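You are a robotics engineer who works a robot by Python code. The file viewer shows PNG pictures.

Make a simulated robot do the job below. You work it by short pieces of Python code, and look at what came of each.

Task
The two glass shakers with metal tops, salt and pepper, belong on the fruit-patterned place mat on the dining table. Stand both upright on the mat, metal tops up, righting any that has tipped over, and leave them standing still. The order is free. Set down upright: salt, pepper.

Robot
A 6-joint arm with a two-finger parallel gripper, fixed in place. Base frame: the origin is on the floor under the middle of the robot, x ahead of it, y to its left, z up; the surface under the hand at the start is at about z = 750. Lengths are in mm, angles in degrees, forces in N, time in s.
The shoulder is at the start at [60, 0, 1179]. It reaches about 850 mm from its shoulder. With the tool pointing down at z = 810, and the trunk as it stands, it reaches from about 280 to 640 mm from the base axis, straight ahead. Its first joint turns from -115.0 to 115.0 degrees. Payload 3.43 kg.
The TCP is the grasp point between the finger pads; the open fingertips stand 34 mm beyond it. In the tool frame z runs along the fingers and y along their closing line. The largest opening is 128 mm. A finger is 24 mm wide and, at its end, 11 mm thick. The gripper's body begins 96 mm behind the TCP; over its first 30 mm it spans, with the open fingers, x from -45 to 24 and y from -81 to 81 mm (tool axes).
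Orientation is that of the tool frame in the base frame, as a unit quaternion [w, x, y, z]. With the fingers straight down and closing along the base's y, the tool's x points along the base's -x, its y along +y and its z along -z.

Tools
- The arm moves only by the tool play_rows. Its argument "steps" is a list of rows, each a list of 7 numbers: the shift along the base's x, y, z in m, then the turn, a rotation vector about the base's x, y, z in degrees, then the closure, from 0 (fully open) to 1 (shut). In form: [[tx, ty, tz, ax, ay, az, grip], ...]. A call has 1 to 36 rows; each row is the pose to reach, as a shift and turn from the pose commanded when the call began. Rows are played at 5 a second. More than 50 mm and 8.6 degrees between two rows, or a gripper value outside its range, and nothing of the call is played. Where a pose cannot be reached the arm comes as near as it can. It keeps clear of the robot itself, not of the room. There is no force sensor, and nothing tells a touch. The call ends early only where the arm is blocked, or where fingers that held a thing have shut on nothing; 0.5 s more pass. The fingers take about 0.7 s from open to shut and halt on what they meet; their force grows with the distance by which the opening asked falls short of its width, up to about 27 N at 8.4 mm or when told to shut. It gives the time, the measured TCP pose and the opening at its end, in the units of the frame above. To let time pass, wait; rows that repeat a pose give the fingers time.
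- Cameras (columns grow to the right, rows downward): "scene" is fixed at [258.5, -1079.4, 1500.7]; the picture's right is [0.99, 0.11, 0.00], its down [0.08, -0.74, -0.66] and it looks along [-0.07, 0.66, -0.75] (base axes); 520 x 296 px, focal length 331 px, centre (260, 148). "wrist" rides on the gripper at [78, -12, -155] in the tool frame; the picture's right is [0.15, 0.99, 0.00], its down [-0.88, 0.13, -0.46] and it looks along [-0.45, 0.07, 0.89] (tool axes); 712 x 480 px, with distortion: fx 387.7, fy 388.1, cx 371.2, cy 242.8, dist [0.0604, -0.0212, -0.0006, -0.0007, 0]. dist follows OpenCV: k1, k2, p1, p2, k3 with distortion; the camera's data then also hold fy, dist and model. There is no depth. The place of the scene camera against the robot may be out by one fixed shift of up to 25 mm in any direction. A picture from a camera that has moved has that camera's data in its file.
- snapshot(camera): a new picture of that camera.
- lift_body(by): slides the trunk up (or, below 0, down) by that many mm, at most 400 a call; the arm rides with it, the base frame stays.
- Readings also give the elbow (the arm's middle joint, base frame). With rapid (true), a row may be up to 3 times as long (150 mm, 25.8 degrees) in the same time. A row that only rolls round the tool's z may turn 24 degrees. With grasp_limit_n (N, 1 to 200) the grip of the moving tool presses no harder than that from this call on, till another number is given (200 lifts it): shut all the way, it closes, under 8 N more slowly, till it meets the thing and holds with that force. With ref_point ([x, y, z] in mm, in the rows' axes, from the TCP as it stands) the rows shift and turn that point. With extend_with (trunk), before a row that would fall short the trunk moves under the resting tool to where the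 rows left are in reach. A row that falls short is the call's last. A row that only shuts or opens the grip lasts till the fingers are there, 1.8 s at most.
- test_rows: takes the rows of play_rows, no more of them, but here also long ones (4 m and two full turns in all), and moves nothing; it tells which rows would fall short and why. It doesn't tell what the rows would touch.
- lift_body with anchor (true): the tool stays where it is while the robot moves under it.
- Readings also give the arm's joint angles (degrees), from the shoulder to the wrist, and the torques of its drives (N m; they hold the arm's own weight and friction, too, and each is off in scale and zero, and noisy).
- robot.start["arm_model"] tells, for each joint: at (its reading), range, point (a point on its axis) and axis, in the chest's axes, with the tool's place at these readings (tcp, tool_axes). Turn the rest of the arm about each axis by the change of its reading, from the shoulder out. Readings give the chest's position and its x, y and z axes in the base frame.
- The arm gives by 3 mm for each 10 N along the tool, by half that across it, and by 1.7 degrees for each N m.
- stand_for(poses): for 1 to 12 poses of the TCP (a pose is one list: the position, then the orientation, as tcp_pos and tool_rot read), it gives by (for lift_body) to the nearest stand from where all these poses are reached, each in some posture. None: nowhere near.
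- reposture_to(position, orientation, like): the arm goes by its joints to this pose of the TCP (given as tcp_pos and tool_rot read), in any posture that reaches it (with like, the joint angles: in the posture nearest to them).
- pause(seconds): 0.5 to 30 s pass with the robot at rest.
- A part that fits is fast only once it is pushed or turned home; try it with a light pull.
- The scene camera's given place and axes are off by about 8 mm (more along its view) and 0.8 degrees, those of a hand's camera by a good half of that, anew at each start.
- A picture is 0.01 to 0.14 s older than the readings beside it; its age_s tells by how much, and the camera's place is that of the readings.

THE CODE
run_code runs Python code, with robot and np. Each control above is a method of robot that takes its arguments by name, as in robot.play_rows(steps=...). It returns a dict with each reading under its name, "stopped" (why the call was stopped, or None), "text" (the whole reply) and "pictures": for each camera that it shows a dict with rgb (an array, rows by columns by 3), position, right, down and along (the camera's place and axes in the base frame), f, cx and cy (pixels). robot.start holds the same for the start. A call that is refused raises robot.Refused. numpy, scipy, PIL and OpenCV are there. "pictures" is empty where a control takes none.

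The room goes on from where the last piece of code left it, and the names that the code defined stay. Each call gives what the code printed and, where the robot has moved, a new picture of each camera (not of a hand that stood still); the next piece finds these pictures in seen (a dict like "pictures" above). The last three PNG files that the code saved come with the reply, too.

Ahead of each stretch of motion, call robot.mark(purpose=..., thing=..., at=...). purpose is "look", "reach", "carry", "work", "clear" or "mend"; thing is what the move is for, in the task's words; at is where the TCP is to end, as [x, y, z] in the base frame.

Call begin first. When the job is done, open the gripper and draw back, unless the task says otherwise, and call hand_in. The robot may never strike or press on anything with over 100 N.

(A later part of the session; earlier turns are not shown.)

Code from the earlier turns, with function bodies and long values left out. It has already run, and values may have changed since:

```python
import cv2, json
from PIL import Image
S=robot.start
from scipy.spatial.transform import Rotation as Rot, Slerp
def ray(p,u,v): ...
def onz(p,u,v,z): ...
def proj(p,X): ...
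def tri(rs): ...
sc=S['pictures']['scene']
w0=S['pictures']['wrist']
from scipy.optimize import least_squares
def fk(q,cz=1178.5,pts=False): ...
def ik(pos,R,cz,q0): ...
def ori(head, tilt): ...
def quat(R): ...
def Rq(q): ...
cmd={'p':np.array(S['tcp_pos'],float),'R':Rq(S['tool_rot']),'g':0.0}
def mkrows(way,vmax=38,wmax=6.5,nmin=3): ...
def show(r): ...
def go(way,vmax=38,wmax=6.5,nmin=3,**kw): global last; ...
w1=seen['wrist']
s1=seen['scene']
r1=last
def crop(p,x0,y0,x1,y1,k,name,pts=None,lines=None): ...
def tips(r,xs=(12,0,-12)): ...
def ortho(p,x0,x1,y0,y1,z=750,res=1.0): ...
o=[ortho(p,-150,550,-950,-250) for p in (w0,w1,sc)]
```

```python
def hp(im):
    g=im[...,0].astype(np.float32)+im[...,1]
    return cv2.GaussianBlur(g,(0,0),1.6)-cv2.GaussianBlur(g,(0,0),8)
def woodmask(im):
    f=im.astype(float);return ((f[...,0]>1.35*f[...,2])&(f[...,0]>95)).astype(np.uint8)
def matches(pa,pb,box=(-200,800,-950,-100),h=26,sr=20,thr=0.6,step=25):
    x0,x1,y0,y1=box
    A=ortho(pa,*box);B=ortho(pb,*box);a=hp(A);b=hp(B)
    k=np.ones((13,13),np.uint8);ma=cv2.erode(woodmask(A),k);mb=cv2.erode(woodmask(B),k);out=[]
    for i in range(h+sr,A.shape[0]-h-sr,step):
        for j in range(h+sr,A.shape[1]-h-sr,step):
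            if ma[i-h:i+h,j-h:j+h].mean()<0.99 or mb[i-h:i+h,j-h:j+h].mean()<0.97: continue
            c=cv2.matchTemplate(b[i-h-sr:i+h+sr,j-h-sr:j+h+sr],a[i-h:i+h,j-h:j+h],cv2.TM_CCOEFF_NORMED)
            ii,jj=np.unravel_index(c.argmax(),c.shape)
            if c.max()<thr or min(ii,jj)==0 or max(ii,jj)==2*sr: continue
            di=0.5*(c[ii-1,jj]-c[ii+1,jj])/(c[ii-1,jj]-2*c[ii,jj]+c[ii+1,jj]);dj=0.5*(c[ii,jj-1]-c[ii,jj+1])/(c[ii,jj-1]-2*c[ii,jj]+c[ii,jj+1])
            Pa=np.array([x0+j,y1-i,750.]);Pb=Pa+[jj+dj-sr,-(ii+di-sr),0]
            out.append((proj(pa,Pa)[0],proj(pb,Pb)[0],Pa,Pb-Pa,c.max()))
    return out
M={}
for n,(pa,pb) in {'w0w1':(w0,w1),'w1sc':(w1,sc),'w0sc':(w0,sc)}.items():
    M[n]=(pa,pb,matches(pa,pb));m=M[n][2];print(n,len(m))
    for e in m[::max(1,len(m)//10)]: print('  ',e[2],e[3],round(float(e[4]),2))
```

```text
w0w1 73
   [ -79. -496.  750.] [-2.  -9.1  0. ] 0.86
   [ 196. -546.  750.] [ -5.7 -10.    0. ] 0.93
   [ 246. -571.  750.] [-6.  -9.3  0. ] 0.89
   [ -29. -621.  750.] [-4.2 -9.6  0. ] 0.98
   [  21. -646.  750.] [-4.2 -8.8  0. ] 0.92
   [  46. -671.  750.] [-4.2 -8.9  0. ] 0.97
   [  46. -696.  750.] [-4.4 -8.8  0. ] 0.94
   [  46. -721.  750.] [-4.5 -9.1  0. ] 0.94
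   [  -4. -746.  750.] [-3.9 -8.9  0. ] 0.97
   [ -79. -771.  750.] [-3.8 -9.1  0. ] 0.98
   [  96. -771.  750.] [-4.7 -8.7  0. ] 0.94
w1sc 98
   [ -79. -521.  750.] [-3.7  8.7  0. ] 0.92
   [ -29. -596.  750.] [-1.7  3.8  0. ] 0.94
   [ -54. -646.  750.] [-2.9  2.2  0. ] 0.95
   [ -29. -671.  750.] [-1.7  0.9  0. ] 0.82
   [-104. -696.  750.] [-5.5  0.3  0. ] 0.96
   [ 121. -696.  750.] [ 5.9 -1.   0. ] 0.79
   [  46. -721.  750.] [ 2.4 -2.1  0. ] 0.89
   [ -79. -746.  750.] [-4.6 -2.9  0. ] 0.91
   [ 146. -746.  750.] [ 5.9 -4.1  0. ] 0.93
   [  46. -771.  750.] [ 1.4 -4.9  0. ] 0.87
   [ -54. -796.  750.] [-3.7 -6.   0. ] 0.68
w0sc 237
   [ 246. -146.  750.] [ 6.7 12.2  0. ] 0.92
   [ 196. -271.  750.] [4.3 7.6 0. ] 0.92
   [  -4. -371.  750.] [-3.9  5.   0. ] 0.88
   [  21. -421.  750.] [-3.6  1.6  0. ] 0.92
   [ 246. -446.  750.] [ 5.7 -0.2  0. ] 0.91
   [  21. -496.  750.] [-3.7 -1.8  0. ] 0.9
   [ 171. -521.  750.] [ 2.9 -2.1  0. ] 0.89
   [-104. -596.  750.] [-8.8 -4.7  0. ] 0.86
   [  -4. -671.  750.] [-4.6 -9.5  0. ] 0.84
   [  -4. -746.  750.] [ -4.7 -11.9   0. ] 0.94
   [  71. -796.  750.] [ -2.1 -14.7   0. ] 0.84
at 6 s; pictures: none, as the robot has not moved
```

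```python
def corr(p,x):
    C=np.stack([p['right'],p['down'],p['along']],1);C=Rot.from_matrix(C).as_matrix()
    C2=C@Rot.from_rotvec(np.radians(x[3:6])).as_matrix();q=dict(p)
    q.update(position=np.array(p['position'])+C@x[:3],right=C2[:,0],down=C2[:,1],along=C2[:,2]);return q
def cc(p,x=None):
    x=X if x is None else x
    return corr(p,x[:6]) if 'dist' in p else corr(p,x[6:12])
def onzN(p,uv,z):
    K=np.array([[p['f'],0,p['cx']],[0,p.get('fy',p['f']),p['cy']],[0,0,1]])
    xy=cv2.undistortPoints(np.array(uv,float).reshape(-1,1,2),K,np.array(p.get('dist',np.zeros(5)),float))[:,0]
    d=xy[:,:1]*p['right']+xy[:,1:]*p['down']+p['along'];return p['position']+d*((z-p['position'][2])/d[:,2:])
def tipc(r,x):
    R=Rq(r['tool_rot']);p=np.array(r['tcp_pos']);w=r['gripper_width']/2+x[14]
    return np.array([p+R@np.array([xx*(11+x[13]),s*w,34+x[15]]) for s in(-1,1) for xx in(1,-1)])
ob0=np.array([[173,76],[170,242],[1142,213],[1094,362]])/4+[220,160]
ob1=np.array([[257,94],[250,262],[985,198],[941,348]])/4+[230,160]
obs=np.array([[717,495],[205,367]])/12+[220,130]
def res(x):
    R=[]
    for n,(pa,pb,m) in M.items():
        if not m: continue
        d=onzN(cc(pa,x),[e[0] for e in m],750+x[12])-onzN(cc(pb,x),[e[1] for e in m],750+x[12])
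        R.append(d[:,:2].ravel()/0.6*np.sqrt(min(1,15/len(m))))
    R.append((proj(cc(w0,x),tipc(S,x))-ob0).ravel()/1.2);R.append((proj(cc(w1,x),tipc(r1,x))-ob1).ravel()/1.2)
    R.append((proj(cc(s1,x),tipc(r1,x)[[0,2]])-obs).ravel()/0.7)
    R.append(x/np.array([4,4,4,.5,.5,.5,15,15,20,.8,.8,.8,5,1,.5,1]))
    return np.concatenate(R)
sol=least_squares(res,np.zeros(16),loss='soft_l1');X=sol.x
print(np.round(X,2).tolist());print(np.sqrt(np.diag(np.linalg.inv(sol.jac.T@sol.jac))));print(sol.fun[-36:-16],np.sqrt((sol.fun[:-36]**2).mean()))
W1=cc(w1);SC=cc(sc);W0=cc(w0);zt=750+X[12]
print('pep top',tri([ray(W1,330+54.3,140+35.7),ray(SC,190+317/5,972/5)]))
print('pep base',onz(W1,330+44.3,140+59.5,zt),onz(W1,330+21,140+59.5,zt),onz(W1,330+67.5,140+59.5,zt))
print('salt cap tip',tri([ray(W1,190+215/6,812/6),ray(SC,210+750/8,170+520/8)]))
for n,uv,z in [('cap tip',(215,812),17),('fill top',(278,605),19),('base',(385,285),21),('baseL',(245,200),21),('baseR',(520,350),21),('tray corner',(785,485),3),('tray l',(520,378),3),('tray far',(995,0),3),('nap corner',(735,418),4),('nap l',(510,325),4)]:
    print(n,onz(W1,190+uv[0]/6,uv[1]/6,zt+z))
for z in (840,860,880,900):
    print(z,onz(SC,210+485/8,170+528/8,z),onz(SC,210+607/8,170+598/8,z),onz(W1,190+425/6,0,z),onz(W1,190+675/6,0,z))
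matc=np.array([onz(SC,u/3,v/3,zt) for u,v in[(828,385),(1016,282),(1366,517),(1173,677)]]);print(matc)
```

```text
[-5.42, -1.17, -9.73, -0.0, -0.23, 0.06, -3.13, 1.68, 16.3, -0.31, 0.02, -0.14, -0.52, 0.76, 1.07, -1.59]
[0.4 0.7 1.5 0.1 0.1 0.1 2.4 1.8 1.7 0.1 0.2 0.1 1.7 0.3 0.5 1.4]
[ 0.5 -0.6  0.6 -0.9 -0.3 -1.4 -0.7 -0.8 -0.   0.9 -0.3 -0.3  0.4  0.
  0.3  0.6 -0.9 -1.3  0.1 -0.4] 0.28343379418412207
pep top (array([ 191.4, -645.1,  832.8]), [0.8, 0.8])
pep base [ 190.6 -645.3  749.5] [ 212.4 -646.1  749.5] [ 168.6 -644.5  749.5]
salt cap tip (array([ 318. , -702.1,  768.5]), [0.3, 0.3])
cap tip [ 318.9 -702.8  766.5]
fill top [ 308.6 -732.7  768.5]
base [ 291.2 -779.8  770.5]
baseL [ 310.6 -792.4  770.5]
baseR [ 272.3 -770.1  770.5]
tray corner [ 235.  -759.1  752.5]
tray l [ 274.9 -776.3  752.5]
tray far [ 197.8 -838.2  752.5]
nap corner [ 242.2 -769.4  753.5]
nap l [ 275.9 -784.2  753.5]
840 [ 242.  -748.9  840. ] [ 275.1 -764.8  840. ] [ 271.9 -771.   840. ] [ 242.9 -771.6  840. ]
860 [ 242.4 -758.8  860. ] [ 274.5 -774.3  860. ] [ 268.5 -756.   860. ] [ 241.7 -756.5  860. ]
880 [ 242.7 -768.8  880. ] [ 273.9 -783.7  880. ] [ 265.1 -740.9  880. ] [ 240.4 -741.4  880. ]
900 [ 243.1 -778.7  900. ] [ 273.2 -793.1  900. ] [ 261.6 -725.9  900. ] [ 239.2 -726.3  900. ]
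[[ 224.  -340.1  749.5]
 [ 426.3 -149.1  749.5]
 [ 735.  -455.1  749.5]
 [ 532.2 -643.3  749.5]]
at 6 s; pictures: none, as the robot has not moved
```

```python
robot.mark(purpose='reach',thing='pepper shaker',at=[191,-645,806])
Rp=ori(-100,33)
go([([190.3,-644.3,806],Rp,0.42)],vmax=30)
r2=last;w2=robot.snapshot(camera='wrist')['pictures']['wrist']
prof=[(0,21.7),(4,21.8),(30,20.5),(54,19),(66,15.5),(66.5,16.5),(78,16.5),(84,9)]
def rings(base,ax,prof=prof):
    ax=np.array(ax,float);ax/=np.linalg.norm(ax);e1=np.cross(ax,[1,0.1,0.1]);e1/=np.linalg.norm(e1);e2=np.cross(ax,e1);t=np.linspace(0,2*np.pi,50)[:,None]
    return [np.array(base)+h*ax+r*(np.cos(t)*e1+np.sin(t)*e2) for h,r in prof]
crop(w2,250,150,520,380,4,'a.png',lines=[proj(cc(w2),L) for L in rings([191,-645.2,749.5],[0,0,1])])
```

```text
t: 8.5
tcp_pos: [198.7, -650.4, 848.2]
tool_rot: [-0.22, -0.606, 0.726, -0.237]
gripper_width: 75.5
joint angles: [73.5, 48.6, 0.0, 74.9, -30.8, 23.6, -128.2]
joint torques: [0.29, -9.63, 0.12, -4.19, -0.18, 0.27, -0.06]
elbow: [132.6, -237.4, 1183.6]
joints allow a turn about the tool's z of: [300.0, -40.0]
trunk travel left (down, up): [-695.0, 295.0]
chest position: [-0.0, 1.6, 1013.7]
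chest axes: [[1.0, 0.0, 0.0001], [0.0, 1.0, -0.0007], [-0.0001, 0.0007, 1.0]]
stopped in row 7: the arm was blocked; the commanded pose is now the measured one
err [ 8.4 -6.1 42.2] [-5.2 -3.6  1. ]
at 9 s; pictures: scene, wrist, a.png
```

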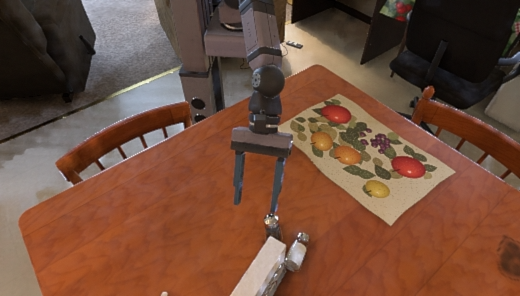

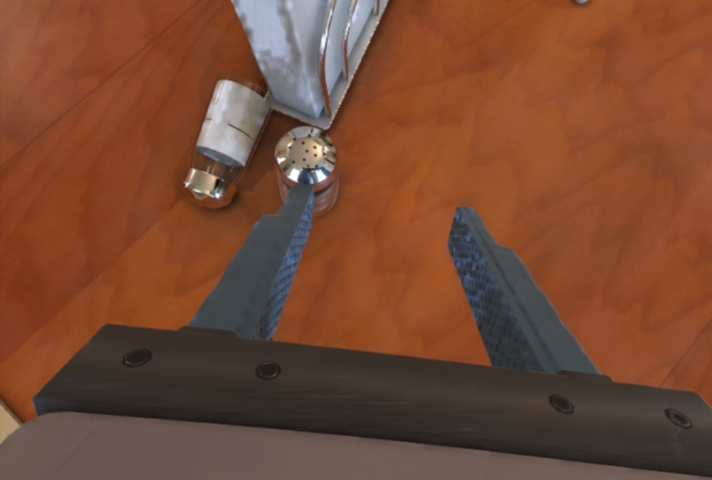

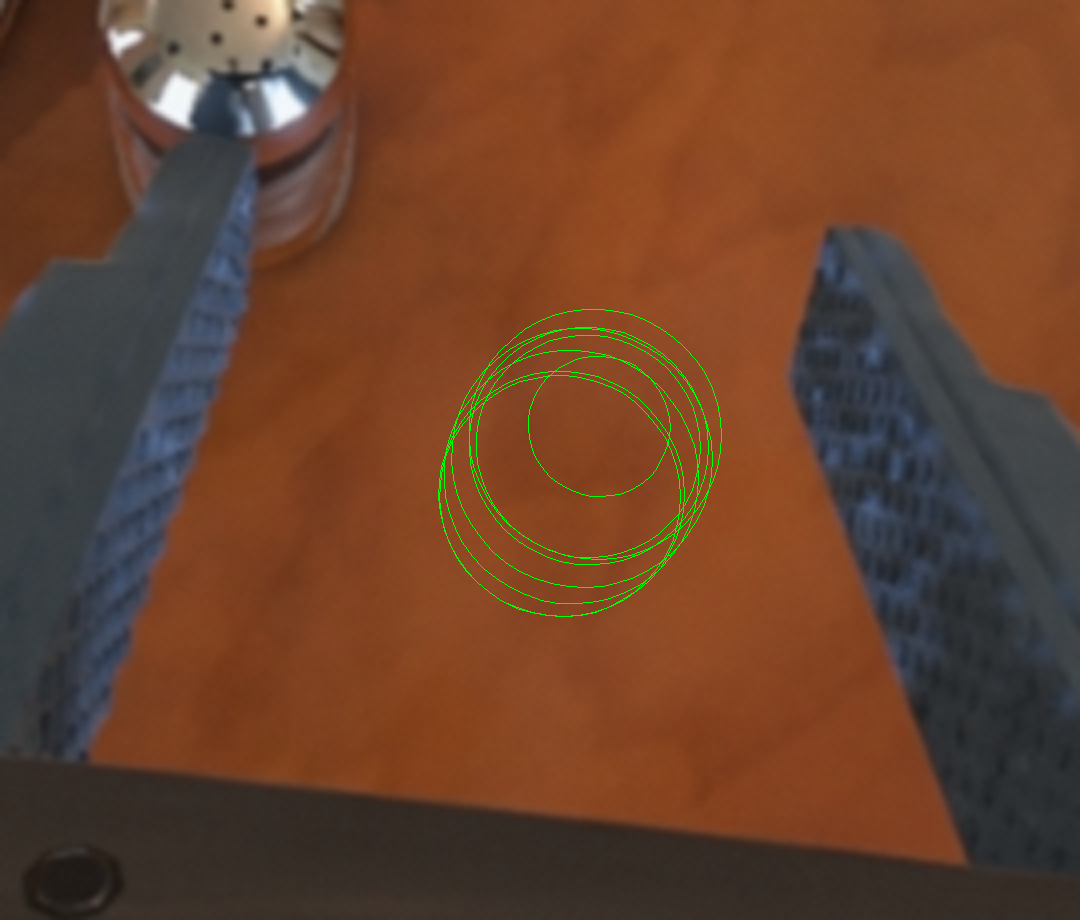

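```python
rr_=robot.snapshot(camera='wrist');print(rr_['text']);w3=rr_['pictures']['wrist'];s3=robot.snapshot(camera='scene')['pictures']['scene']
print(tips(r2))
crop(w3,160,40,400,250,5,'a.png');crop(s3,220,170,330,290,8,'b.png')
W3=cc(w3)
print(onz(W3,306,151,833),tri([ray(W3,306,151),ray(SC,271,219)]))
m=matches(w0,w3);print(len(m))
d=onzN(cc(w0),[e[0] for e in m],zt)-onzN(W3,[e[1] for e in m],zt);print(np.median(d,0),d.std(0))
```

```text
taken
[[ 232.8 -686.3  831.5]
 [ 234.8 -676.9  824.2]
 [ 236.8 -667.6  817. ]
 [ 158.4 -674.8  825.7]
 [ 160.4 -665.4  818.4]
 [ 162.4 -656.1  811.1]]
[ 237.7 -703.6  833. ] (array([ 238.4, -704.2,  831.5]), [0.5, 0.5])
31
[ 1.5 -3.8  0. ] [0.3 0.3 0. ]
at 9 s; pictures: a.png, b.png
```

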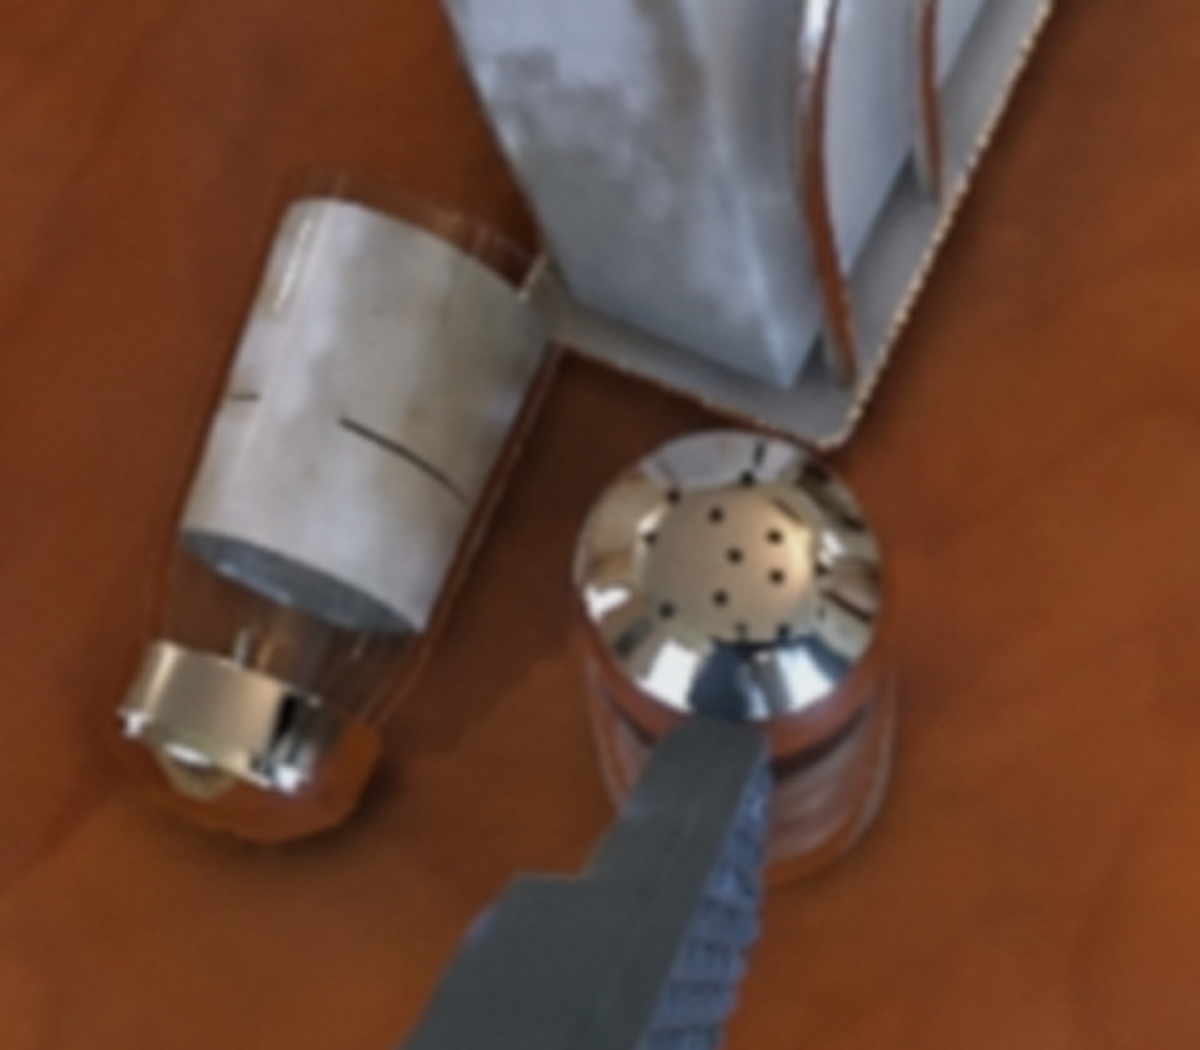

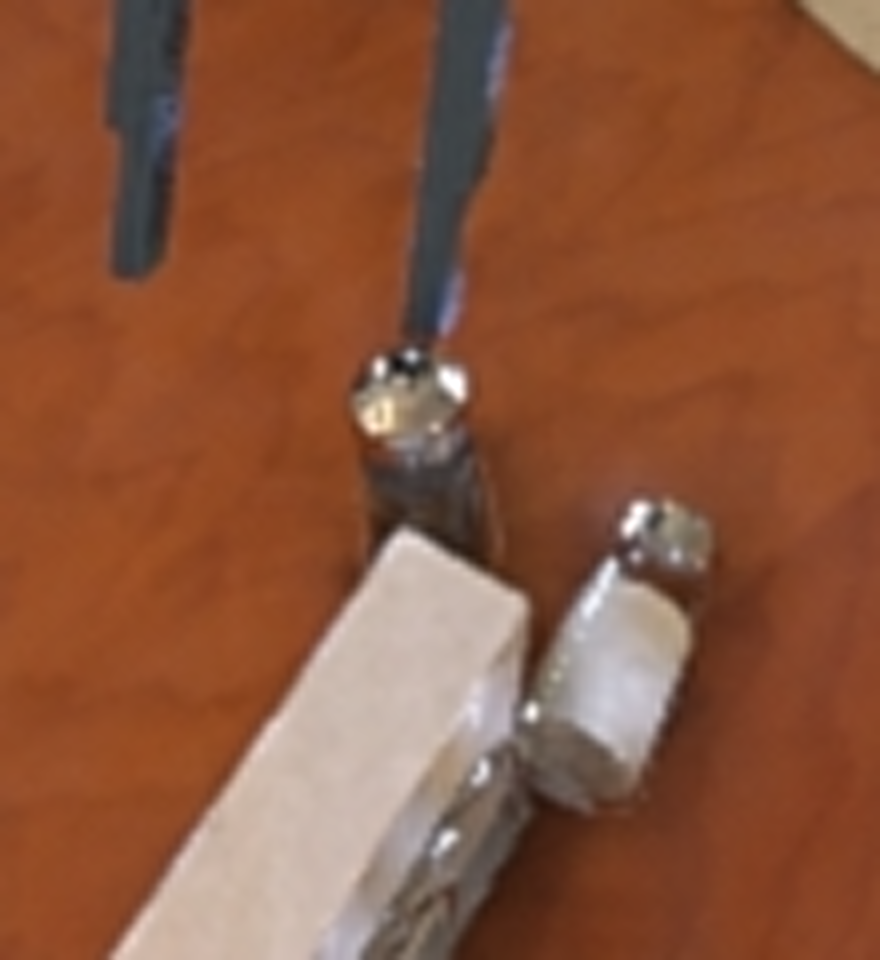

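```python
print(onz(W3,309,187,zt))
cmd.update(p=np.array(r2['tcp_pos'],float),R=Rq(r2['tool_rot']),g=0.41)
Rp=ori(-103,42)
pre=np.array([243,-702,808.])-90*Rp[:,2];print(pre,ik(np.array([243,-702,808.]),Rp,1014,r2['joint angles']))
robot.mark(purpose='mend',thing='pepper shaker',at=[float(v) for v in pre])
go([(cmd['p']+[0,12,22],cmd['R'],0.41),(pre,Rp,0.41)],vmax=14,wmax=3.5)
r4=last
```

```text
[ 248.3 -712.2  749.5]
[ 256.5 -643.3  874.9] (array([  67.7,   69.6,    0. ,   44.2,  -40.1,   36.9, -118.3]), np.float64(1.4231231221002324e-13))
t: 10.8
tcp_pos: [255.9, -641.7, 875.1]
tool_rot: [-0.281, -0.579, 0.735, -0.215]
gripper_width: 75.6
joint angles: [63.8, 50.7, 0.0, 67.4, -45.3, 37.1, -109.4]
joint torques: [0.11, -12.58, -0.04, -5.89, -0.67, -0.29, 0.09]
elbow: [169.6, -227.7, 1176.6]
joints allow a turn about the tool's z of: [280.0, -60.0]
trunk travel left (down, up): [-695.0, 295.0]
chest position: [-0.4, 0.4, 1015.2]
chest axes: [[1.0, 0.0, -0.0002], [0.0, 1.0, 0.0001], [0.0002, -0.0001, 1.0]]
err [-0.6  1.6  0.2] [ 0.7  0.4 -0.7]
at 11 s; pictures: scene, wrist
```

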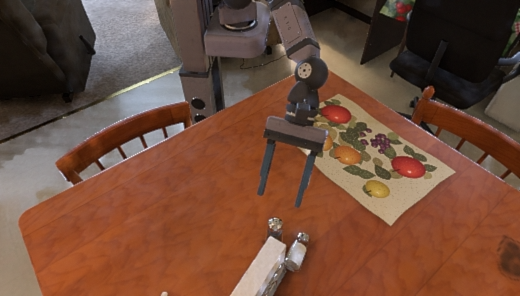

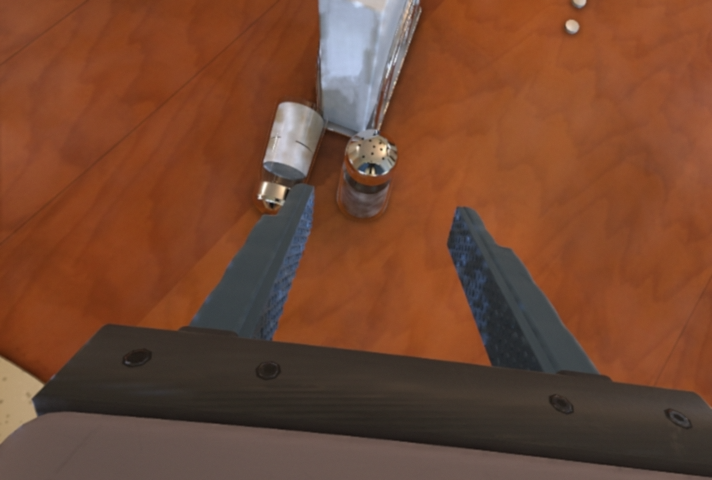

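```python
w4=robot.snapshot(camera='wrist')['pictures']['wrist'];s4=robot.snapshot(camera='scene')['pictures']['scene']
for n,(pa,pb) in {'w0w4':(w0,w4),'w1w4':(w1,w4),'w4sc':(w4,sc)}.items():
    m=matches(pa,pb);M[n]=(pa,pb,m)
    d=onzN(cc(pa),[e[0] for e in m],zt)-onzN(cc(pb),[e[1] for e in m],zt);print(n,len(m),np.median(d,0),d.std(0))
sol=least_squares(res,X,loss='soft_l1');X=sol.x;print(np.round(X,2).tolist());zt=750+X[12]
W4=cc(w4);SC=cc(sc);W1=cc(w1)
pt,e=tri([ray(W4,372,147),ray(SC,275,222.5)]);print(pt,e,onz(W4,372,147,zt+83.5),onz(W4,363,195,zt))
crop(w4,240,70,430,240,6,'a.png')
crop(w4,240,70,430,240,6,'b.png',lines=[proj(W4,L) for L in rings([pt[0],pt[1],zt],[0,0,1])+rings([291,-780,771.3],[27.5,77.5,-4])])
crop(s4,220,170,330,290,8,'c.png')
```

```text
w0w4 49 [-0.3 -4.6  0. ] [0.6 0.5 0. ]
w1w4 67 [ 0.3 -4.   0. ] [0.9 1.2 0. ]
w4sc 60 [-0.   4.3  0. ] [0.7 0.8 0. ]
[-11.21, -4.68, 12.11, -0.02, -0.22, 0.6, -8.29, 22.61, 32.62, -0.1, 0.64, 0.26, -19.76, -0.18, 0.09, 2.96]
[ 251.  -719.1  815.4] [0.6, 0.6] [ 251.4 -720.   813.7] [ 250.3 -720.7  730.2]
at 11 s; pictures: a.png, b.png, c.png
```

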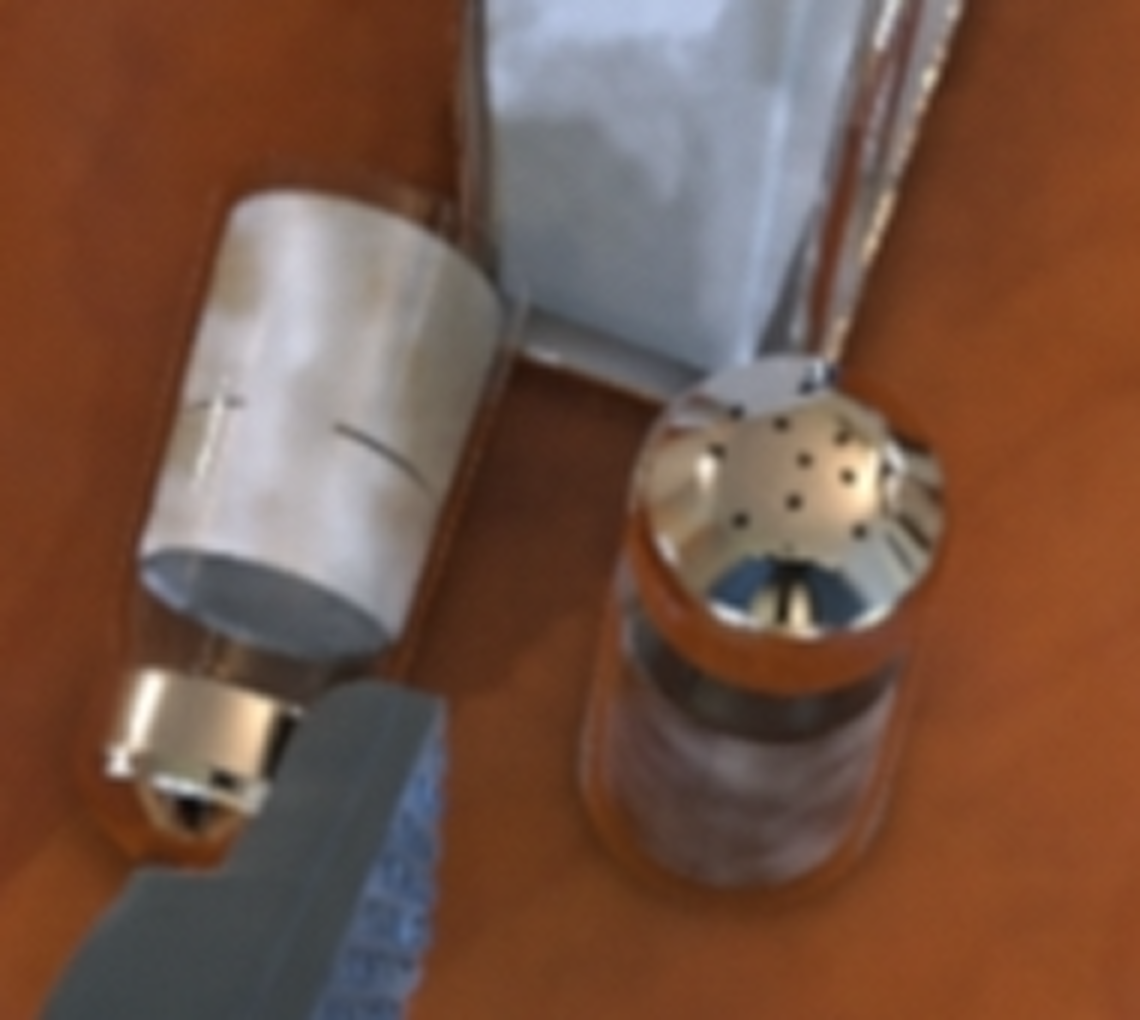

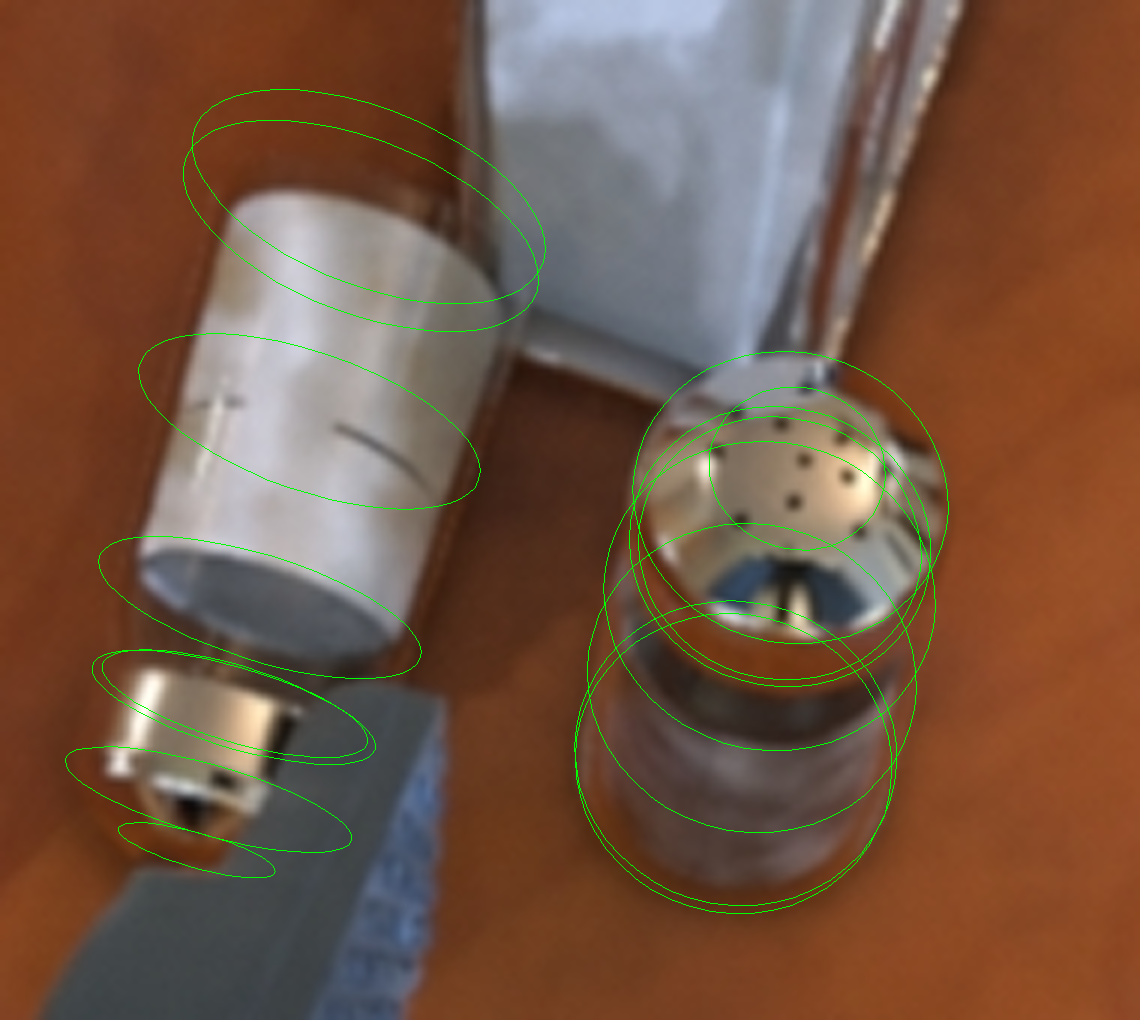

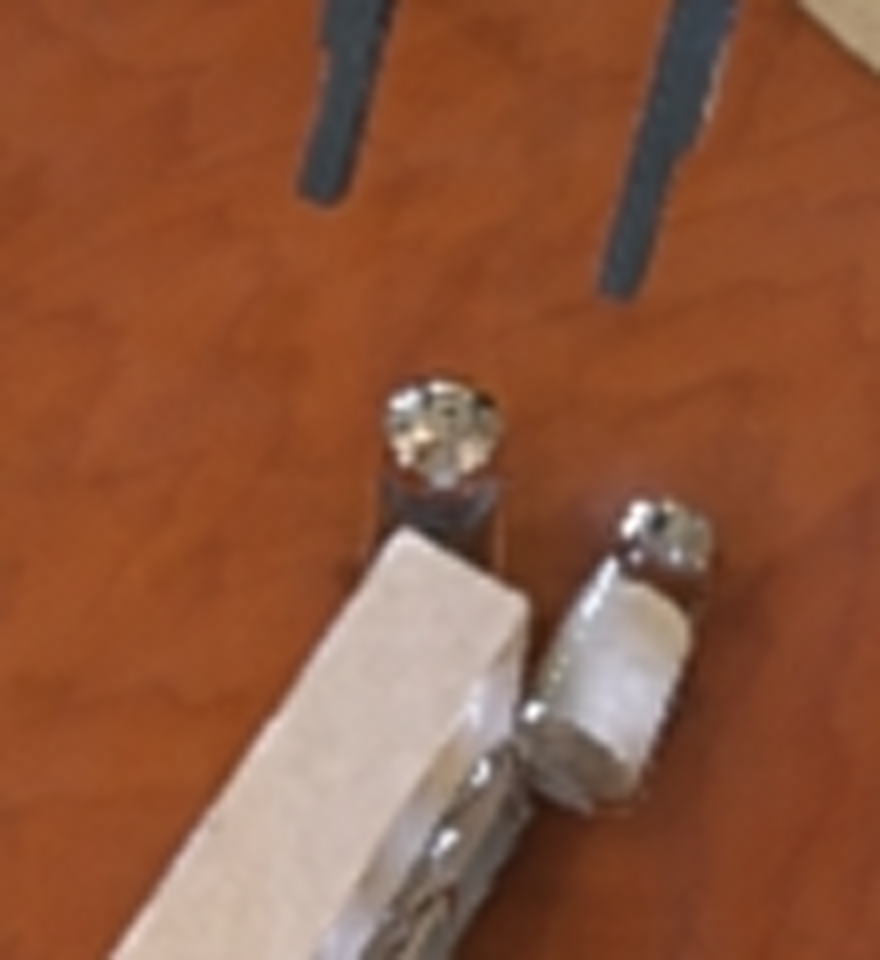

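```python
views=[w0,w1,w3,w4];reads=[S,r1,r2,r4]
for n,(pa,pb) in {'w0w3':(w0,w3),'w1w3':(w1,w3),'w3sc':(w3,sc)}.items(): M[n]=(pa,pb,matches(pa,pb))
sobs={1:obs,3:np.array([[598,297],[335,208]])/8+[220,170],2:np.array([[np.nan,np.nan],[150,282]])/8+[220,170]}
def vi(p):
    for i,v in enumerate(views):
        if v is p: return i
    return None
def vT(i,x):
    e=x[16+6*i:22+6*i];R=Rot.from_rotvec(np.radians(e[3:])).as_matrix();r=reads[i]
    c=np.array(r['tcp_pos'])-251*Rq(r['tool_rot'])[:,2]
    return R,c+e[:3]-R@c
def cc(p,x=None):
    x=X if x is None else x
    if 'dist' not in p: return corr(p,x[6:12])
    q=corr(p,x[:6]);i=vi(p)
    if i is not None and len(x)>=22+6*i:
        R,t=vT(i,x);q.update(position=R@q['position']+t,right=R@q['right'],down=R@q['down'],along=R@q['along'])
    return q
def res(x):
    R=[]
    for n,(pa,pb,m) in M.items():
        if not m: continue
        d=onzN(cc(pa,x),[e[0] for e in m],750+x[12])-onzN(cc(pb,x),[e[1] for e in m],750+x[12])
        R.append(d[:,:2].ravel()/0.4*np.sqrt(min(1,15/len(m))))
    R.append((proj(corr(w0,x[:6]),tipc(S,x))-ob0).ravel()/1.2);R.append((proj(corr(w1,x[:6]),tipc(r1,x))-ob1).ravel()/1.2)
    for i,o in sobs.items():
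        Rr,t=vT(i,x);R.append(np.nan_to_num(proj(cc(sc,x),tipc(reads[i],x)[[0,2]]@Rr.T+t)-o).ravel()/0.7)
    R.append(x/np.r_[[4,4,4,.5,.5,.5,15,15,20,.8,.8,.8,4,1,.5,1],[1.2,1.2,1.2,.3,.3,.3]*len(views)])
    return np.concatenate(R)
def solve():
    global X,zt,SC
    sol=least_squares(res,np.zeros(16+6*len(views)));X=sol.x;zt=750+X[12];SC=cc(sc)
    print(np.round(X[:16],2).tolist(),'cost',round(sol.cost,1),'sd z',np.sqrt(np.linalg.inv(sol.jac.T@sol.jac)[12,12]))
    for i in range(len(views)):
        R,t=vT(i,X);p=np.array(reads[i]['tcp_pos']);print(i,np.round(X[16+6*i:22+6*i],2).tolist(),'tcp shift',R@p+t-p)
solve()
W4=cc(w4);W1=cc(w1);W3=cc(w3)
pt,e=tri([ray(W4,373.5,146.7),ray(SC,275,222.5)]);print(pt,e,onz(W4,373.5,146.7,zt+83.5),onz(W4,363,195,zt))
crop(w4,240,70,430,240,6,'b.png',lines=[proj(W4,L) for L in rings([pt[0],pt[1],zt],[0,0,1])+rings([291,-780,zt+21.7],[27.5,77.5,-4])])
```

```text
[-4.76, -2.31, -2.82, 0.03, -0.3, 0.09, -2.77, 4.29, 36.87, -0.19, -0.14, 0.09, 1.34, 0.44, -0.27, 0.08] cost 856.9 sd z 1.3279897769798636
0 [2.75, -1.94, -4.35, 0.02, -0.13, -0.01] tcp shift [ 3.3 -1.8 -4.4]
1 [0.2, -0.07, 0.94, 0.32, 0.2, -0.33] tcp shift [-1.3  1.3  0.3]
2 [-2.06, 1.79, 1.65, -0.13, -0.2, -0.05] tcp shift [-1.5  1.3  2. ]
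3 [-0.86, 0.16, 1.76, 0.15, 0.33, -0.02] tcp shift [-2.   0.7  1.6]
[ 245.4 -710.2  835.5] [0.4, 0.4] [ 245.7 -710.6  834.8] [ 244.8 -711.6  751.3]
at 11 s; pictures: b.png
```

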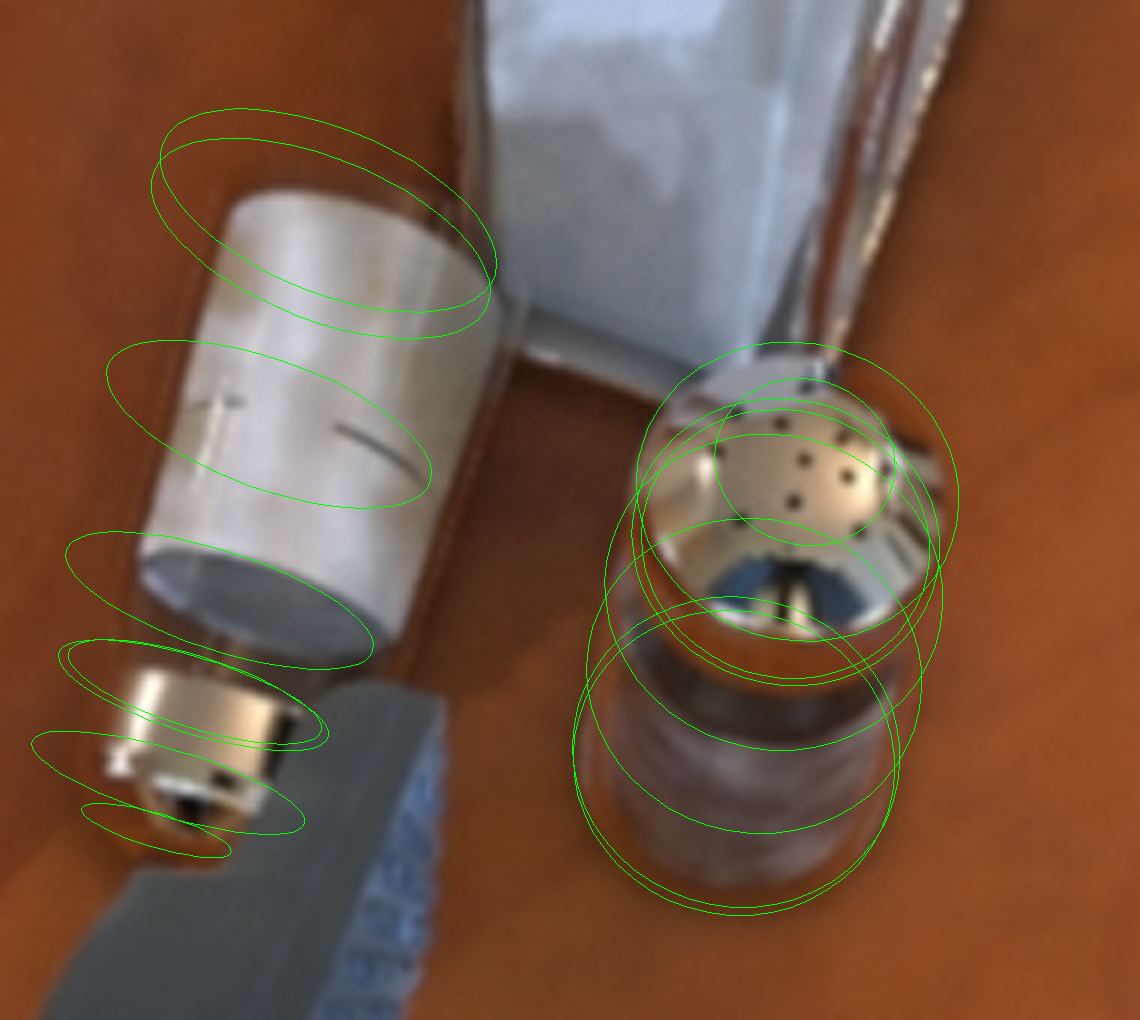

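```python
def prune(th):
    for n,(pa,pb,m) in M.items():
        if not m: continue
        d=onzN(cc(pa),[e[0] for e in m],zt)-onzN(cc(pb),[e[1] for e in m],zt);k=np.linalg.norm(d-np.median(d,0),axis=1)<th
        M[n]=(pa,pb,[e for e,kk in zip(m,k) if kk]);print(n,len(m),k.sum(),np.median(d,0),d[k].std(0))
prune(4);solve();prune(1.5);solve()
W4=cc(w4);W1=cc(w1);W3=cc(w3)
pt,e=tri([ray(W4,373.5,146.7),ray(SC,275,222.5)]);print(pt,e,onz(W4,373.5,146.7,zt+83.5),onz(W4,363,195,zt))
print('fill top',tri([ray(W1,190+278/6,605/6),ray(W3,160+300/5,40+582/5),ray(W4,240+267/6,70+603/6)]))
print('tray corner',tri([ray(W1,190+785/6,485/6),ray(W3,160+835/5,40+447/5)]))
for Wk,uv in[(W1,(190+278/6,605/6)),(W3,(160+300/5,40+582/5)),(W4,(240+267/6,70+603/6))]: print(onz(Wk,*uv,zt+19))
```

```text
w0w1 73 73 [0.1 0.2 0. ] [0.4 0.3 0. ]
w1sc 98 98 [-0.1 -0.1  0. ] [0.4 0.6 0. ]
w0sc 237 237 [ 0. -0.  0.] [0.4 0.6 0. ]
w0w4 49 49 [-0.   0.1  0. ] [0.4 0.4 0. ]
w1w4 67 67 [-0.1 -0.   0. ] [0.4 0.4 0. ]
w4sc 60 60 [-0.   0.1  0. ] [0.5 0.5 0. ]
w0w3 31 31 [ 0.  -0.1  0. ] [0.4 0.3 0. ]
w1w3 48 48 [0.2 0.  0. ] [0.4 0.4 0. ]
w3sc 39 37 [-0.3  0.   0. ] [0.4 0.6 0. ]
[-5.18, -2.36, -5.53, -0.02, -0.22, 0.04, -4.13, 4.31, 26.54, -0.19, -0.01, -0.04, -1.01, 0.61, 0.36, 0.14] cost 185.9 sd z 1.3330781924681692
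0 [0.64, -0.69, -1.55, 0.02, -0.02, -0.0] tcp shift [ 0.7 -0.6 -1.6]
1 [0.35, 0.23, 0.4, 0.21, 0.11, -0.23] tcp shift [-0.6  1.1 -0. ]
2 [-0.7, 0.75, 0.6, -0.15, -0.16, 0.03] tcp shift [-0.1  0.2  1. ]
3 [-0.25, -0.33, 0.73, 0.05, 0.21, 0.09] tcp shift [-0.7 -0.2  0.7]
w0w1 73 71 [0.1 0.1 0. ] [0.2 0.3 0. ]
w1sc 98 95 [ 0.  -0.2  0. ] [0.4 0.6 0. ]
w0sc 237 228 [ 0.1 -0.   0. ] [0.4 0.5 0. ]
w0w4 49 47 [0.  0.1 0. ] [0.3 0.3 0. ]
w1w4 67 66 [-0. -0.  0.] [0.3 0.4 0. ]
w4sc 60 58 [0.1 0.1 0. ] [0.4 0.5 0. ]
w0w3 31 31 [-0. -0.  0.] [0.3 0.3 0. ]
w1w3 48 47 [0. 0. 0.] [0.3 0.3 0. ]
w3sc 37 35 [ 0.1 -0.1  0. ] [0.4 0.5 0. ]
[-5.23, -2.28, -5.65, -0.0, -0.21, 0.04, -4.1, 4.23, 26.12, -0.2, -0.01, -0.06, -1.06, 0.62, 0.38, 0.14] cost 142.0 sd z 1.3336632003379076
0 [0.49, -0.65, -1.33, 0.01, -0.03, -0.0] tcp shift [ 0.6 -0.6 -1.3]
1 [0.34, 0.34, 0.33, 0.19, 0.1, -0.23] tcp shift [-0.6  1.2 -0.1]
2 [-0.6, 0.67, 0.45, -0.16, -0.16, 0.02] tcp shift [-0.   0.1  0.9]
3 [-0.21, -0.4, 0.73, 0.05, 0.2, 0.1] tcp shift [-0.6 -0.3  0.7]
[ 246.9 -712.1  834.1] [0.6, 0.6] [ 247.1 -713.1  832.4] [ 246.5 -713.5  748.9]
fill top (array([ 306. , -731.2,  767.5]), [0.4, 0.2, 0.2])
tray corner (array([ 232.6, -753.2,  759.1]), [0.2, 0.2])
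[ 305.5 -730.9  767.9]
[ 306.  -731.   767.9]
[ 306.1 -731.1  767.9]
at 11 s; pictures: none, as the robot has not moved
```

```python
cmd.update(p=np.array(r4['tcp_pos'],float),R=Rq(r4['tool_rot']))
Rp=ori(-105,45);gp=np.array([246.5,-712.3,811.5])
robot.mark(purpose='reach',thing='pepper shaker',at=[float(v) for v in gp])
way=[(gp-55*Rp[:,2],Rp,0.5),(gp,Rp,0.52)]
t=robot.test_rows(steps=mkrows(way,20,4)[0]);print(t['text'])
if 'every row' in t['text']:
    go(way,20,4);r5=last
```

```text
every row is in reach
t: 12.7
tcp_pos: [245.1, -712.1, 812.5]
tool_rot: [-0.303, -0.565, 0.732, -0.232]
gripper_width: 63.0
joint angles: [66.9, 72.4, 0.0, 39.6, -44.0, 38.7, -114.2]
joint torques: [-0.07, -14.62, -0.18, -6.27, -0.82, -0.49, 0.11]
elbow: [175.9, -268.6, 1072.0]
joints allow a turn about the tool's z of: [280.0, -60.0]
trunk travel left (down, up): [-695.0, 295.0]
chest position: [-0.6, 0.5, 1015.2]
chest axes: [[1.0, 0.0, 0.0], [0.0, 1.0, 0.0], [0.0, 0.0, 1.0]]
err [-1.4  0.2  1. ] [0.2 0.1 0.3]
at 13 s; pictures: scene, wrist
```

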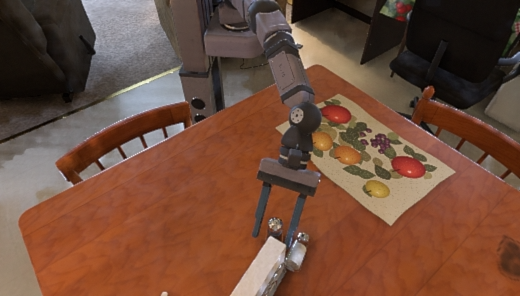

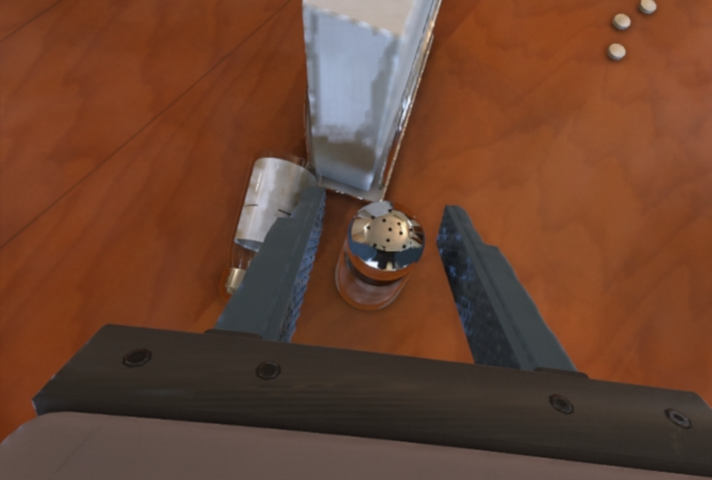

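```python
w5=seen['wrist'];W5=cc(w5)
print(onz(W5,389,231,833.5),onz(W5,369,274,zt))
robot.mark(purpose='reach',thing='pepper shaker',at=[float(v) for v in gp])
r6=robot.play_rows(steps=[[0,0,0,0,0,0,1.0]],grasp_limit_n=20);cmd['g']=1.0;print(r6['text'])
matc=np.array([onz(SC,u/3,v/3,zt) for u,v in[(828,385),(1016,282),(1366,517),(1173,677)]]);print(matc,matc.mean(0))
Image.fromarray(ortho(SC,150,800,-850,-100,zt)).save('a.png')
```

```text
[ 247.3 -710.6  833.5] [ 247.  -711.8  748.9]
t: 14.3
tcp_pos: [246.1, -712.1, 813.0]
tool_rot: [-0.303, -0.565, 0.731, -0.232]
gripper_width: 36.1
joint angles: [66.8, 72.4, 0.0, 39.5, -44.2, 38.7, -114.1]
joint torques: [0.14, -13.29, 0.09, -5.14, -0.3, -0.21, 0.13]
elbow: [175.4, -271.2, 1070.1]
joints allow a turn about the tool's z of: [280.0, -60.0]
trunk travel left (down, up): [-695.0, 295.0]
chest position: [-0.7, 0.7, 1015.2]
chest axes: [[1.0, 0.0, 0.0001], [0.0, 1.0, -0.0002], [-0.0001, 0.0002, 1.0]]
[[ 222.2 -341.4  748.9]
 [ 422.7 -152.3  748.9]
 [ 727.4 -456.4  748.9]
 [ 526.8 -642.4  748.9]] [ 474.8 -398.1  748.9]
at 14 s; pictures: scene, wrist, a.png
```

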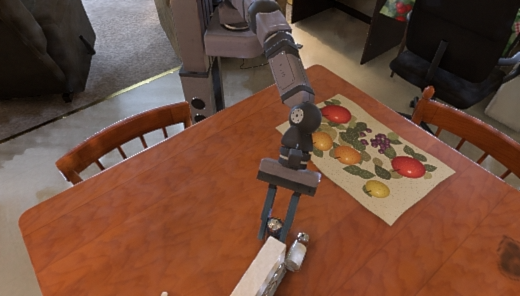

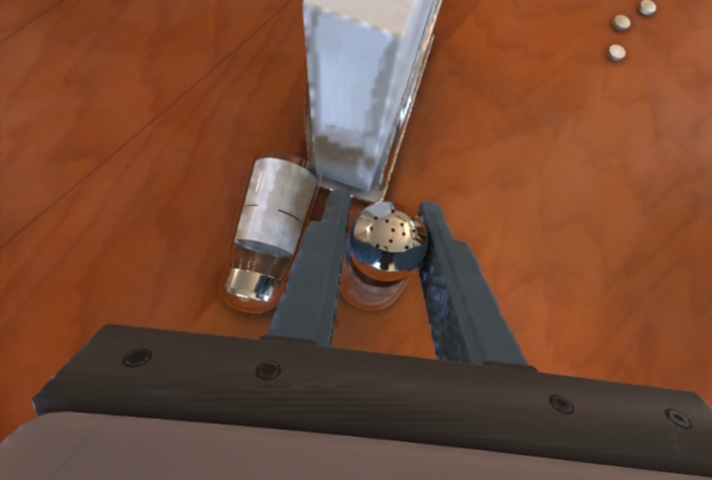

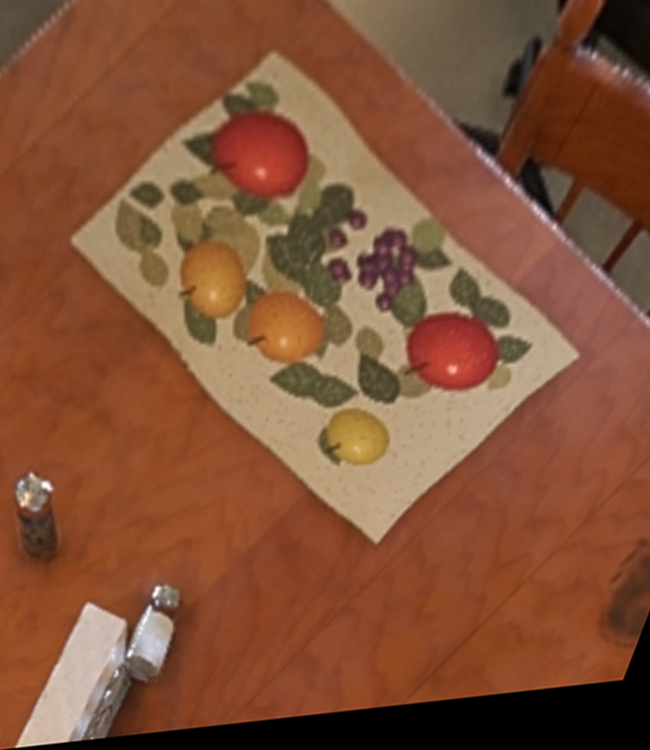

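```python
w6=seen['wrist']
Rpl=ori(-72,45);pl=np.array([535,-465,813.])
robot.mark(purpose='carry',thing='pepper shaker',at=[float(v) for v in pl])
way=[(gp+[3,16,45],ori(-104,45),1),([290,-635,890],ori(-97,45),1),([490,-490,880],ori(-75,45),1),(pl+[0,0,25],Rpl,1)]
rows,pp,rr=mkrows(way,36,6);q=r6['joint angles']
for i in range(len(rows)):
    q,e=ik(pp[i],rr[i].as_matrix(),1015,q);print(pp[i],q,round(e,1))
t=robot.test_rows(steps=rows);print(t['text'])
if 'every row' in t['text']:
    go(way,36,6);r7=last
```

```text
[ 246.6 -710.4  821.4] [  66.7   71.     0.    40.7  -44.1   38.9 -114. ] 0.0
[ 248.3 -701.6  847.6] [  66.3   65.3    0.    46.9  -44.4   38.4 -113.7] 0.0
[ 255.9 -682.2  870.1] [  65.4   57.8    0.    57.2  -46.4   35.6 -111.8] 0.0
[ 275.8 -652.5  886.4] [  63.    50.7    0.    67.4  -49.6   33.  -108.2] 0.0
[ 298.  -626.3  890. ] [  60.3   46.6    0.    74.4  -53.    30.9 -104.5] 0.0
[ 323.  -602.7  889.7] [  57.5   44.1    0.    79.1  -56.    29.5 -101.3] 0.0
[ 351.5 -579.9  889.1] [ 54.2  42.6   0.   82.  -58.2  28.8 -98.7] 0.0
[ 382.  -557.9  888. ] [ 50.8  41.9   0.   83.5 -59.5  28.6 -97. ] 0.0
[ 413.3 -537.2  886.5] [ 47.3  41.9   0.   83.9 -60.1  28.6 -96.1] 0.0
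[ 444.2 -517.8  884.5] [ 44.1  42.5   0.   83.3 -60.   28.7 -96.1] 0.0
[ 473.3 -500.1  881.9] [ 41.2  43.4   0.   82.1 -59.6  28.6 -96.8] 0.0
[ 499.5 -484.3  876.4] [ 38.7  44.9   0.   80.5 -59.4  28.7 -97. ] 0.0
[ 519.6 -473.1  857.1] [ 36.6  48.1   0.   78.6 -61.6  28.5 -94.1] 0.0
[ 531.2 -467.   842.6] [ 35.5  50.4   0.   77.2 -63.1  28.3 -92.1] 0.0
[ 535. -465.  838.] [ 35.2  51.2   0.   76.7 -63.6  28.2 -91.5] 0.0
every row is in reach
t: 17.6
tcp_pos: [534.5, -464.7, 838.8]
tool_rot: [0.226, 0.748, -0.542, 0.311]
gripper_width: 36.1
joint angles: [35.2, 50.8, 0.0, 77.2, -64.2, 28.1, -91.0]
joint torques: [0.34, -13.52, 0.12, -5.9, -0.74, -0.09, 0.09]
elbow: [264.5, -146.4, 1175.6]
joints allow a turn about the tool's z of: [260.0, -80.0]
trunk travel left (down, up): [-695.0, 295.0]
chest position: [-0.6, 0.4, 1015.2]
chest axes: [[1.0, 0.0, 0.0], [0.0, 1.0, 0.0001], [0.0, -0.0001, 1.0]]
err [-0.5  0.3  0.8] [-0.2 -0.   0.1]
at 18 s; pictures: scene, wrist
```

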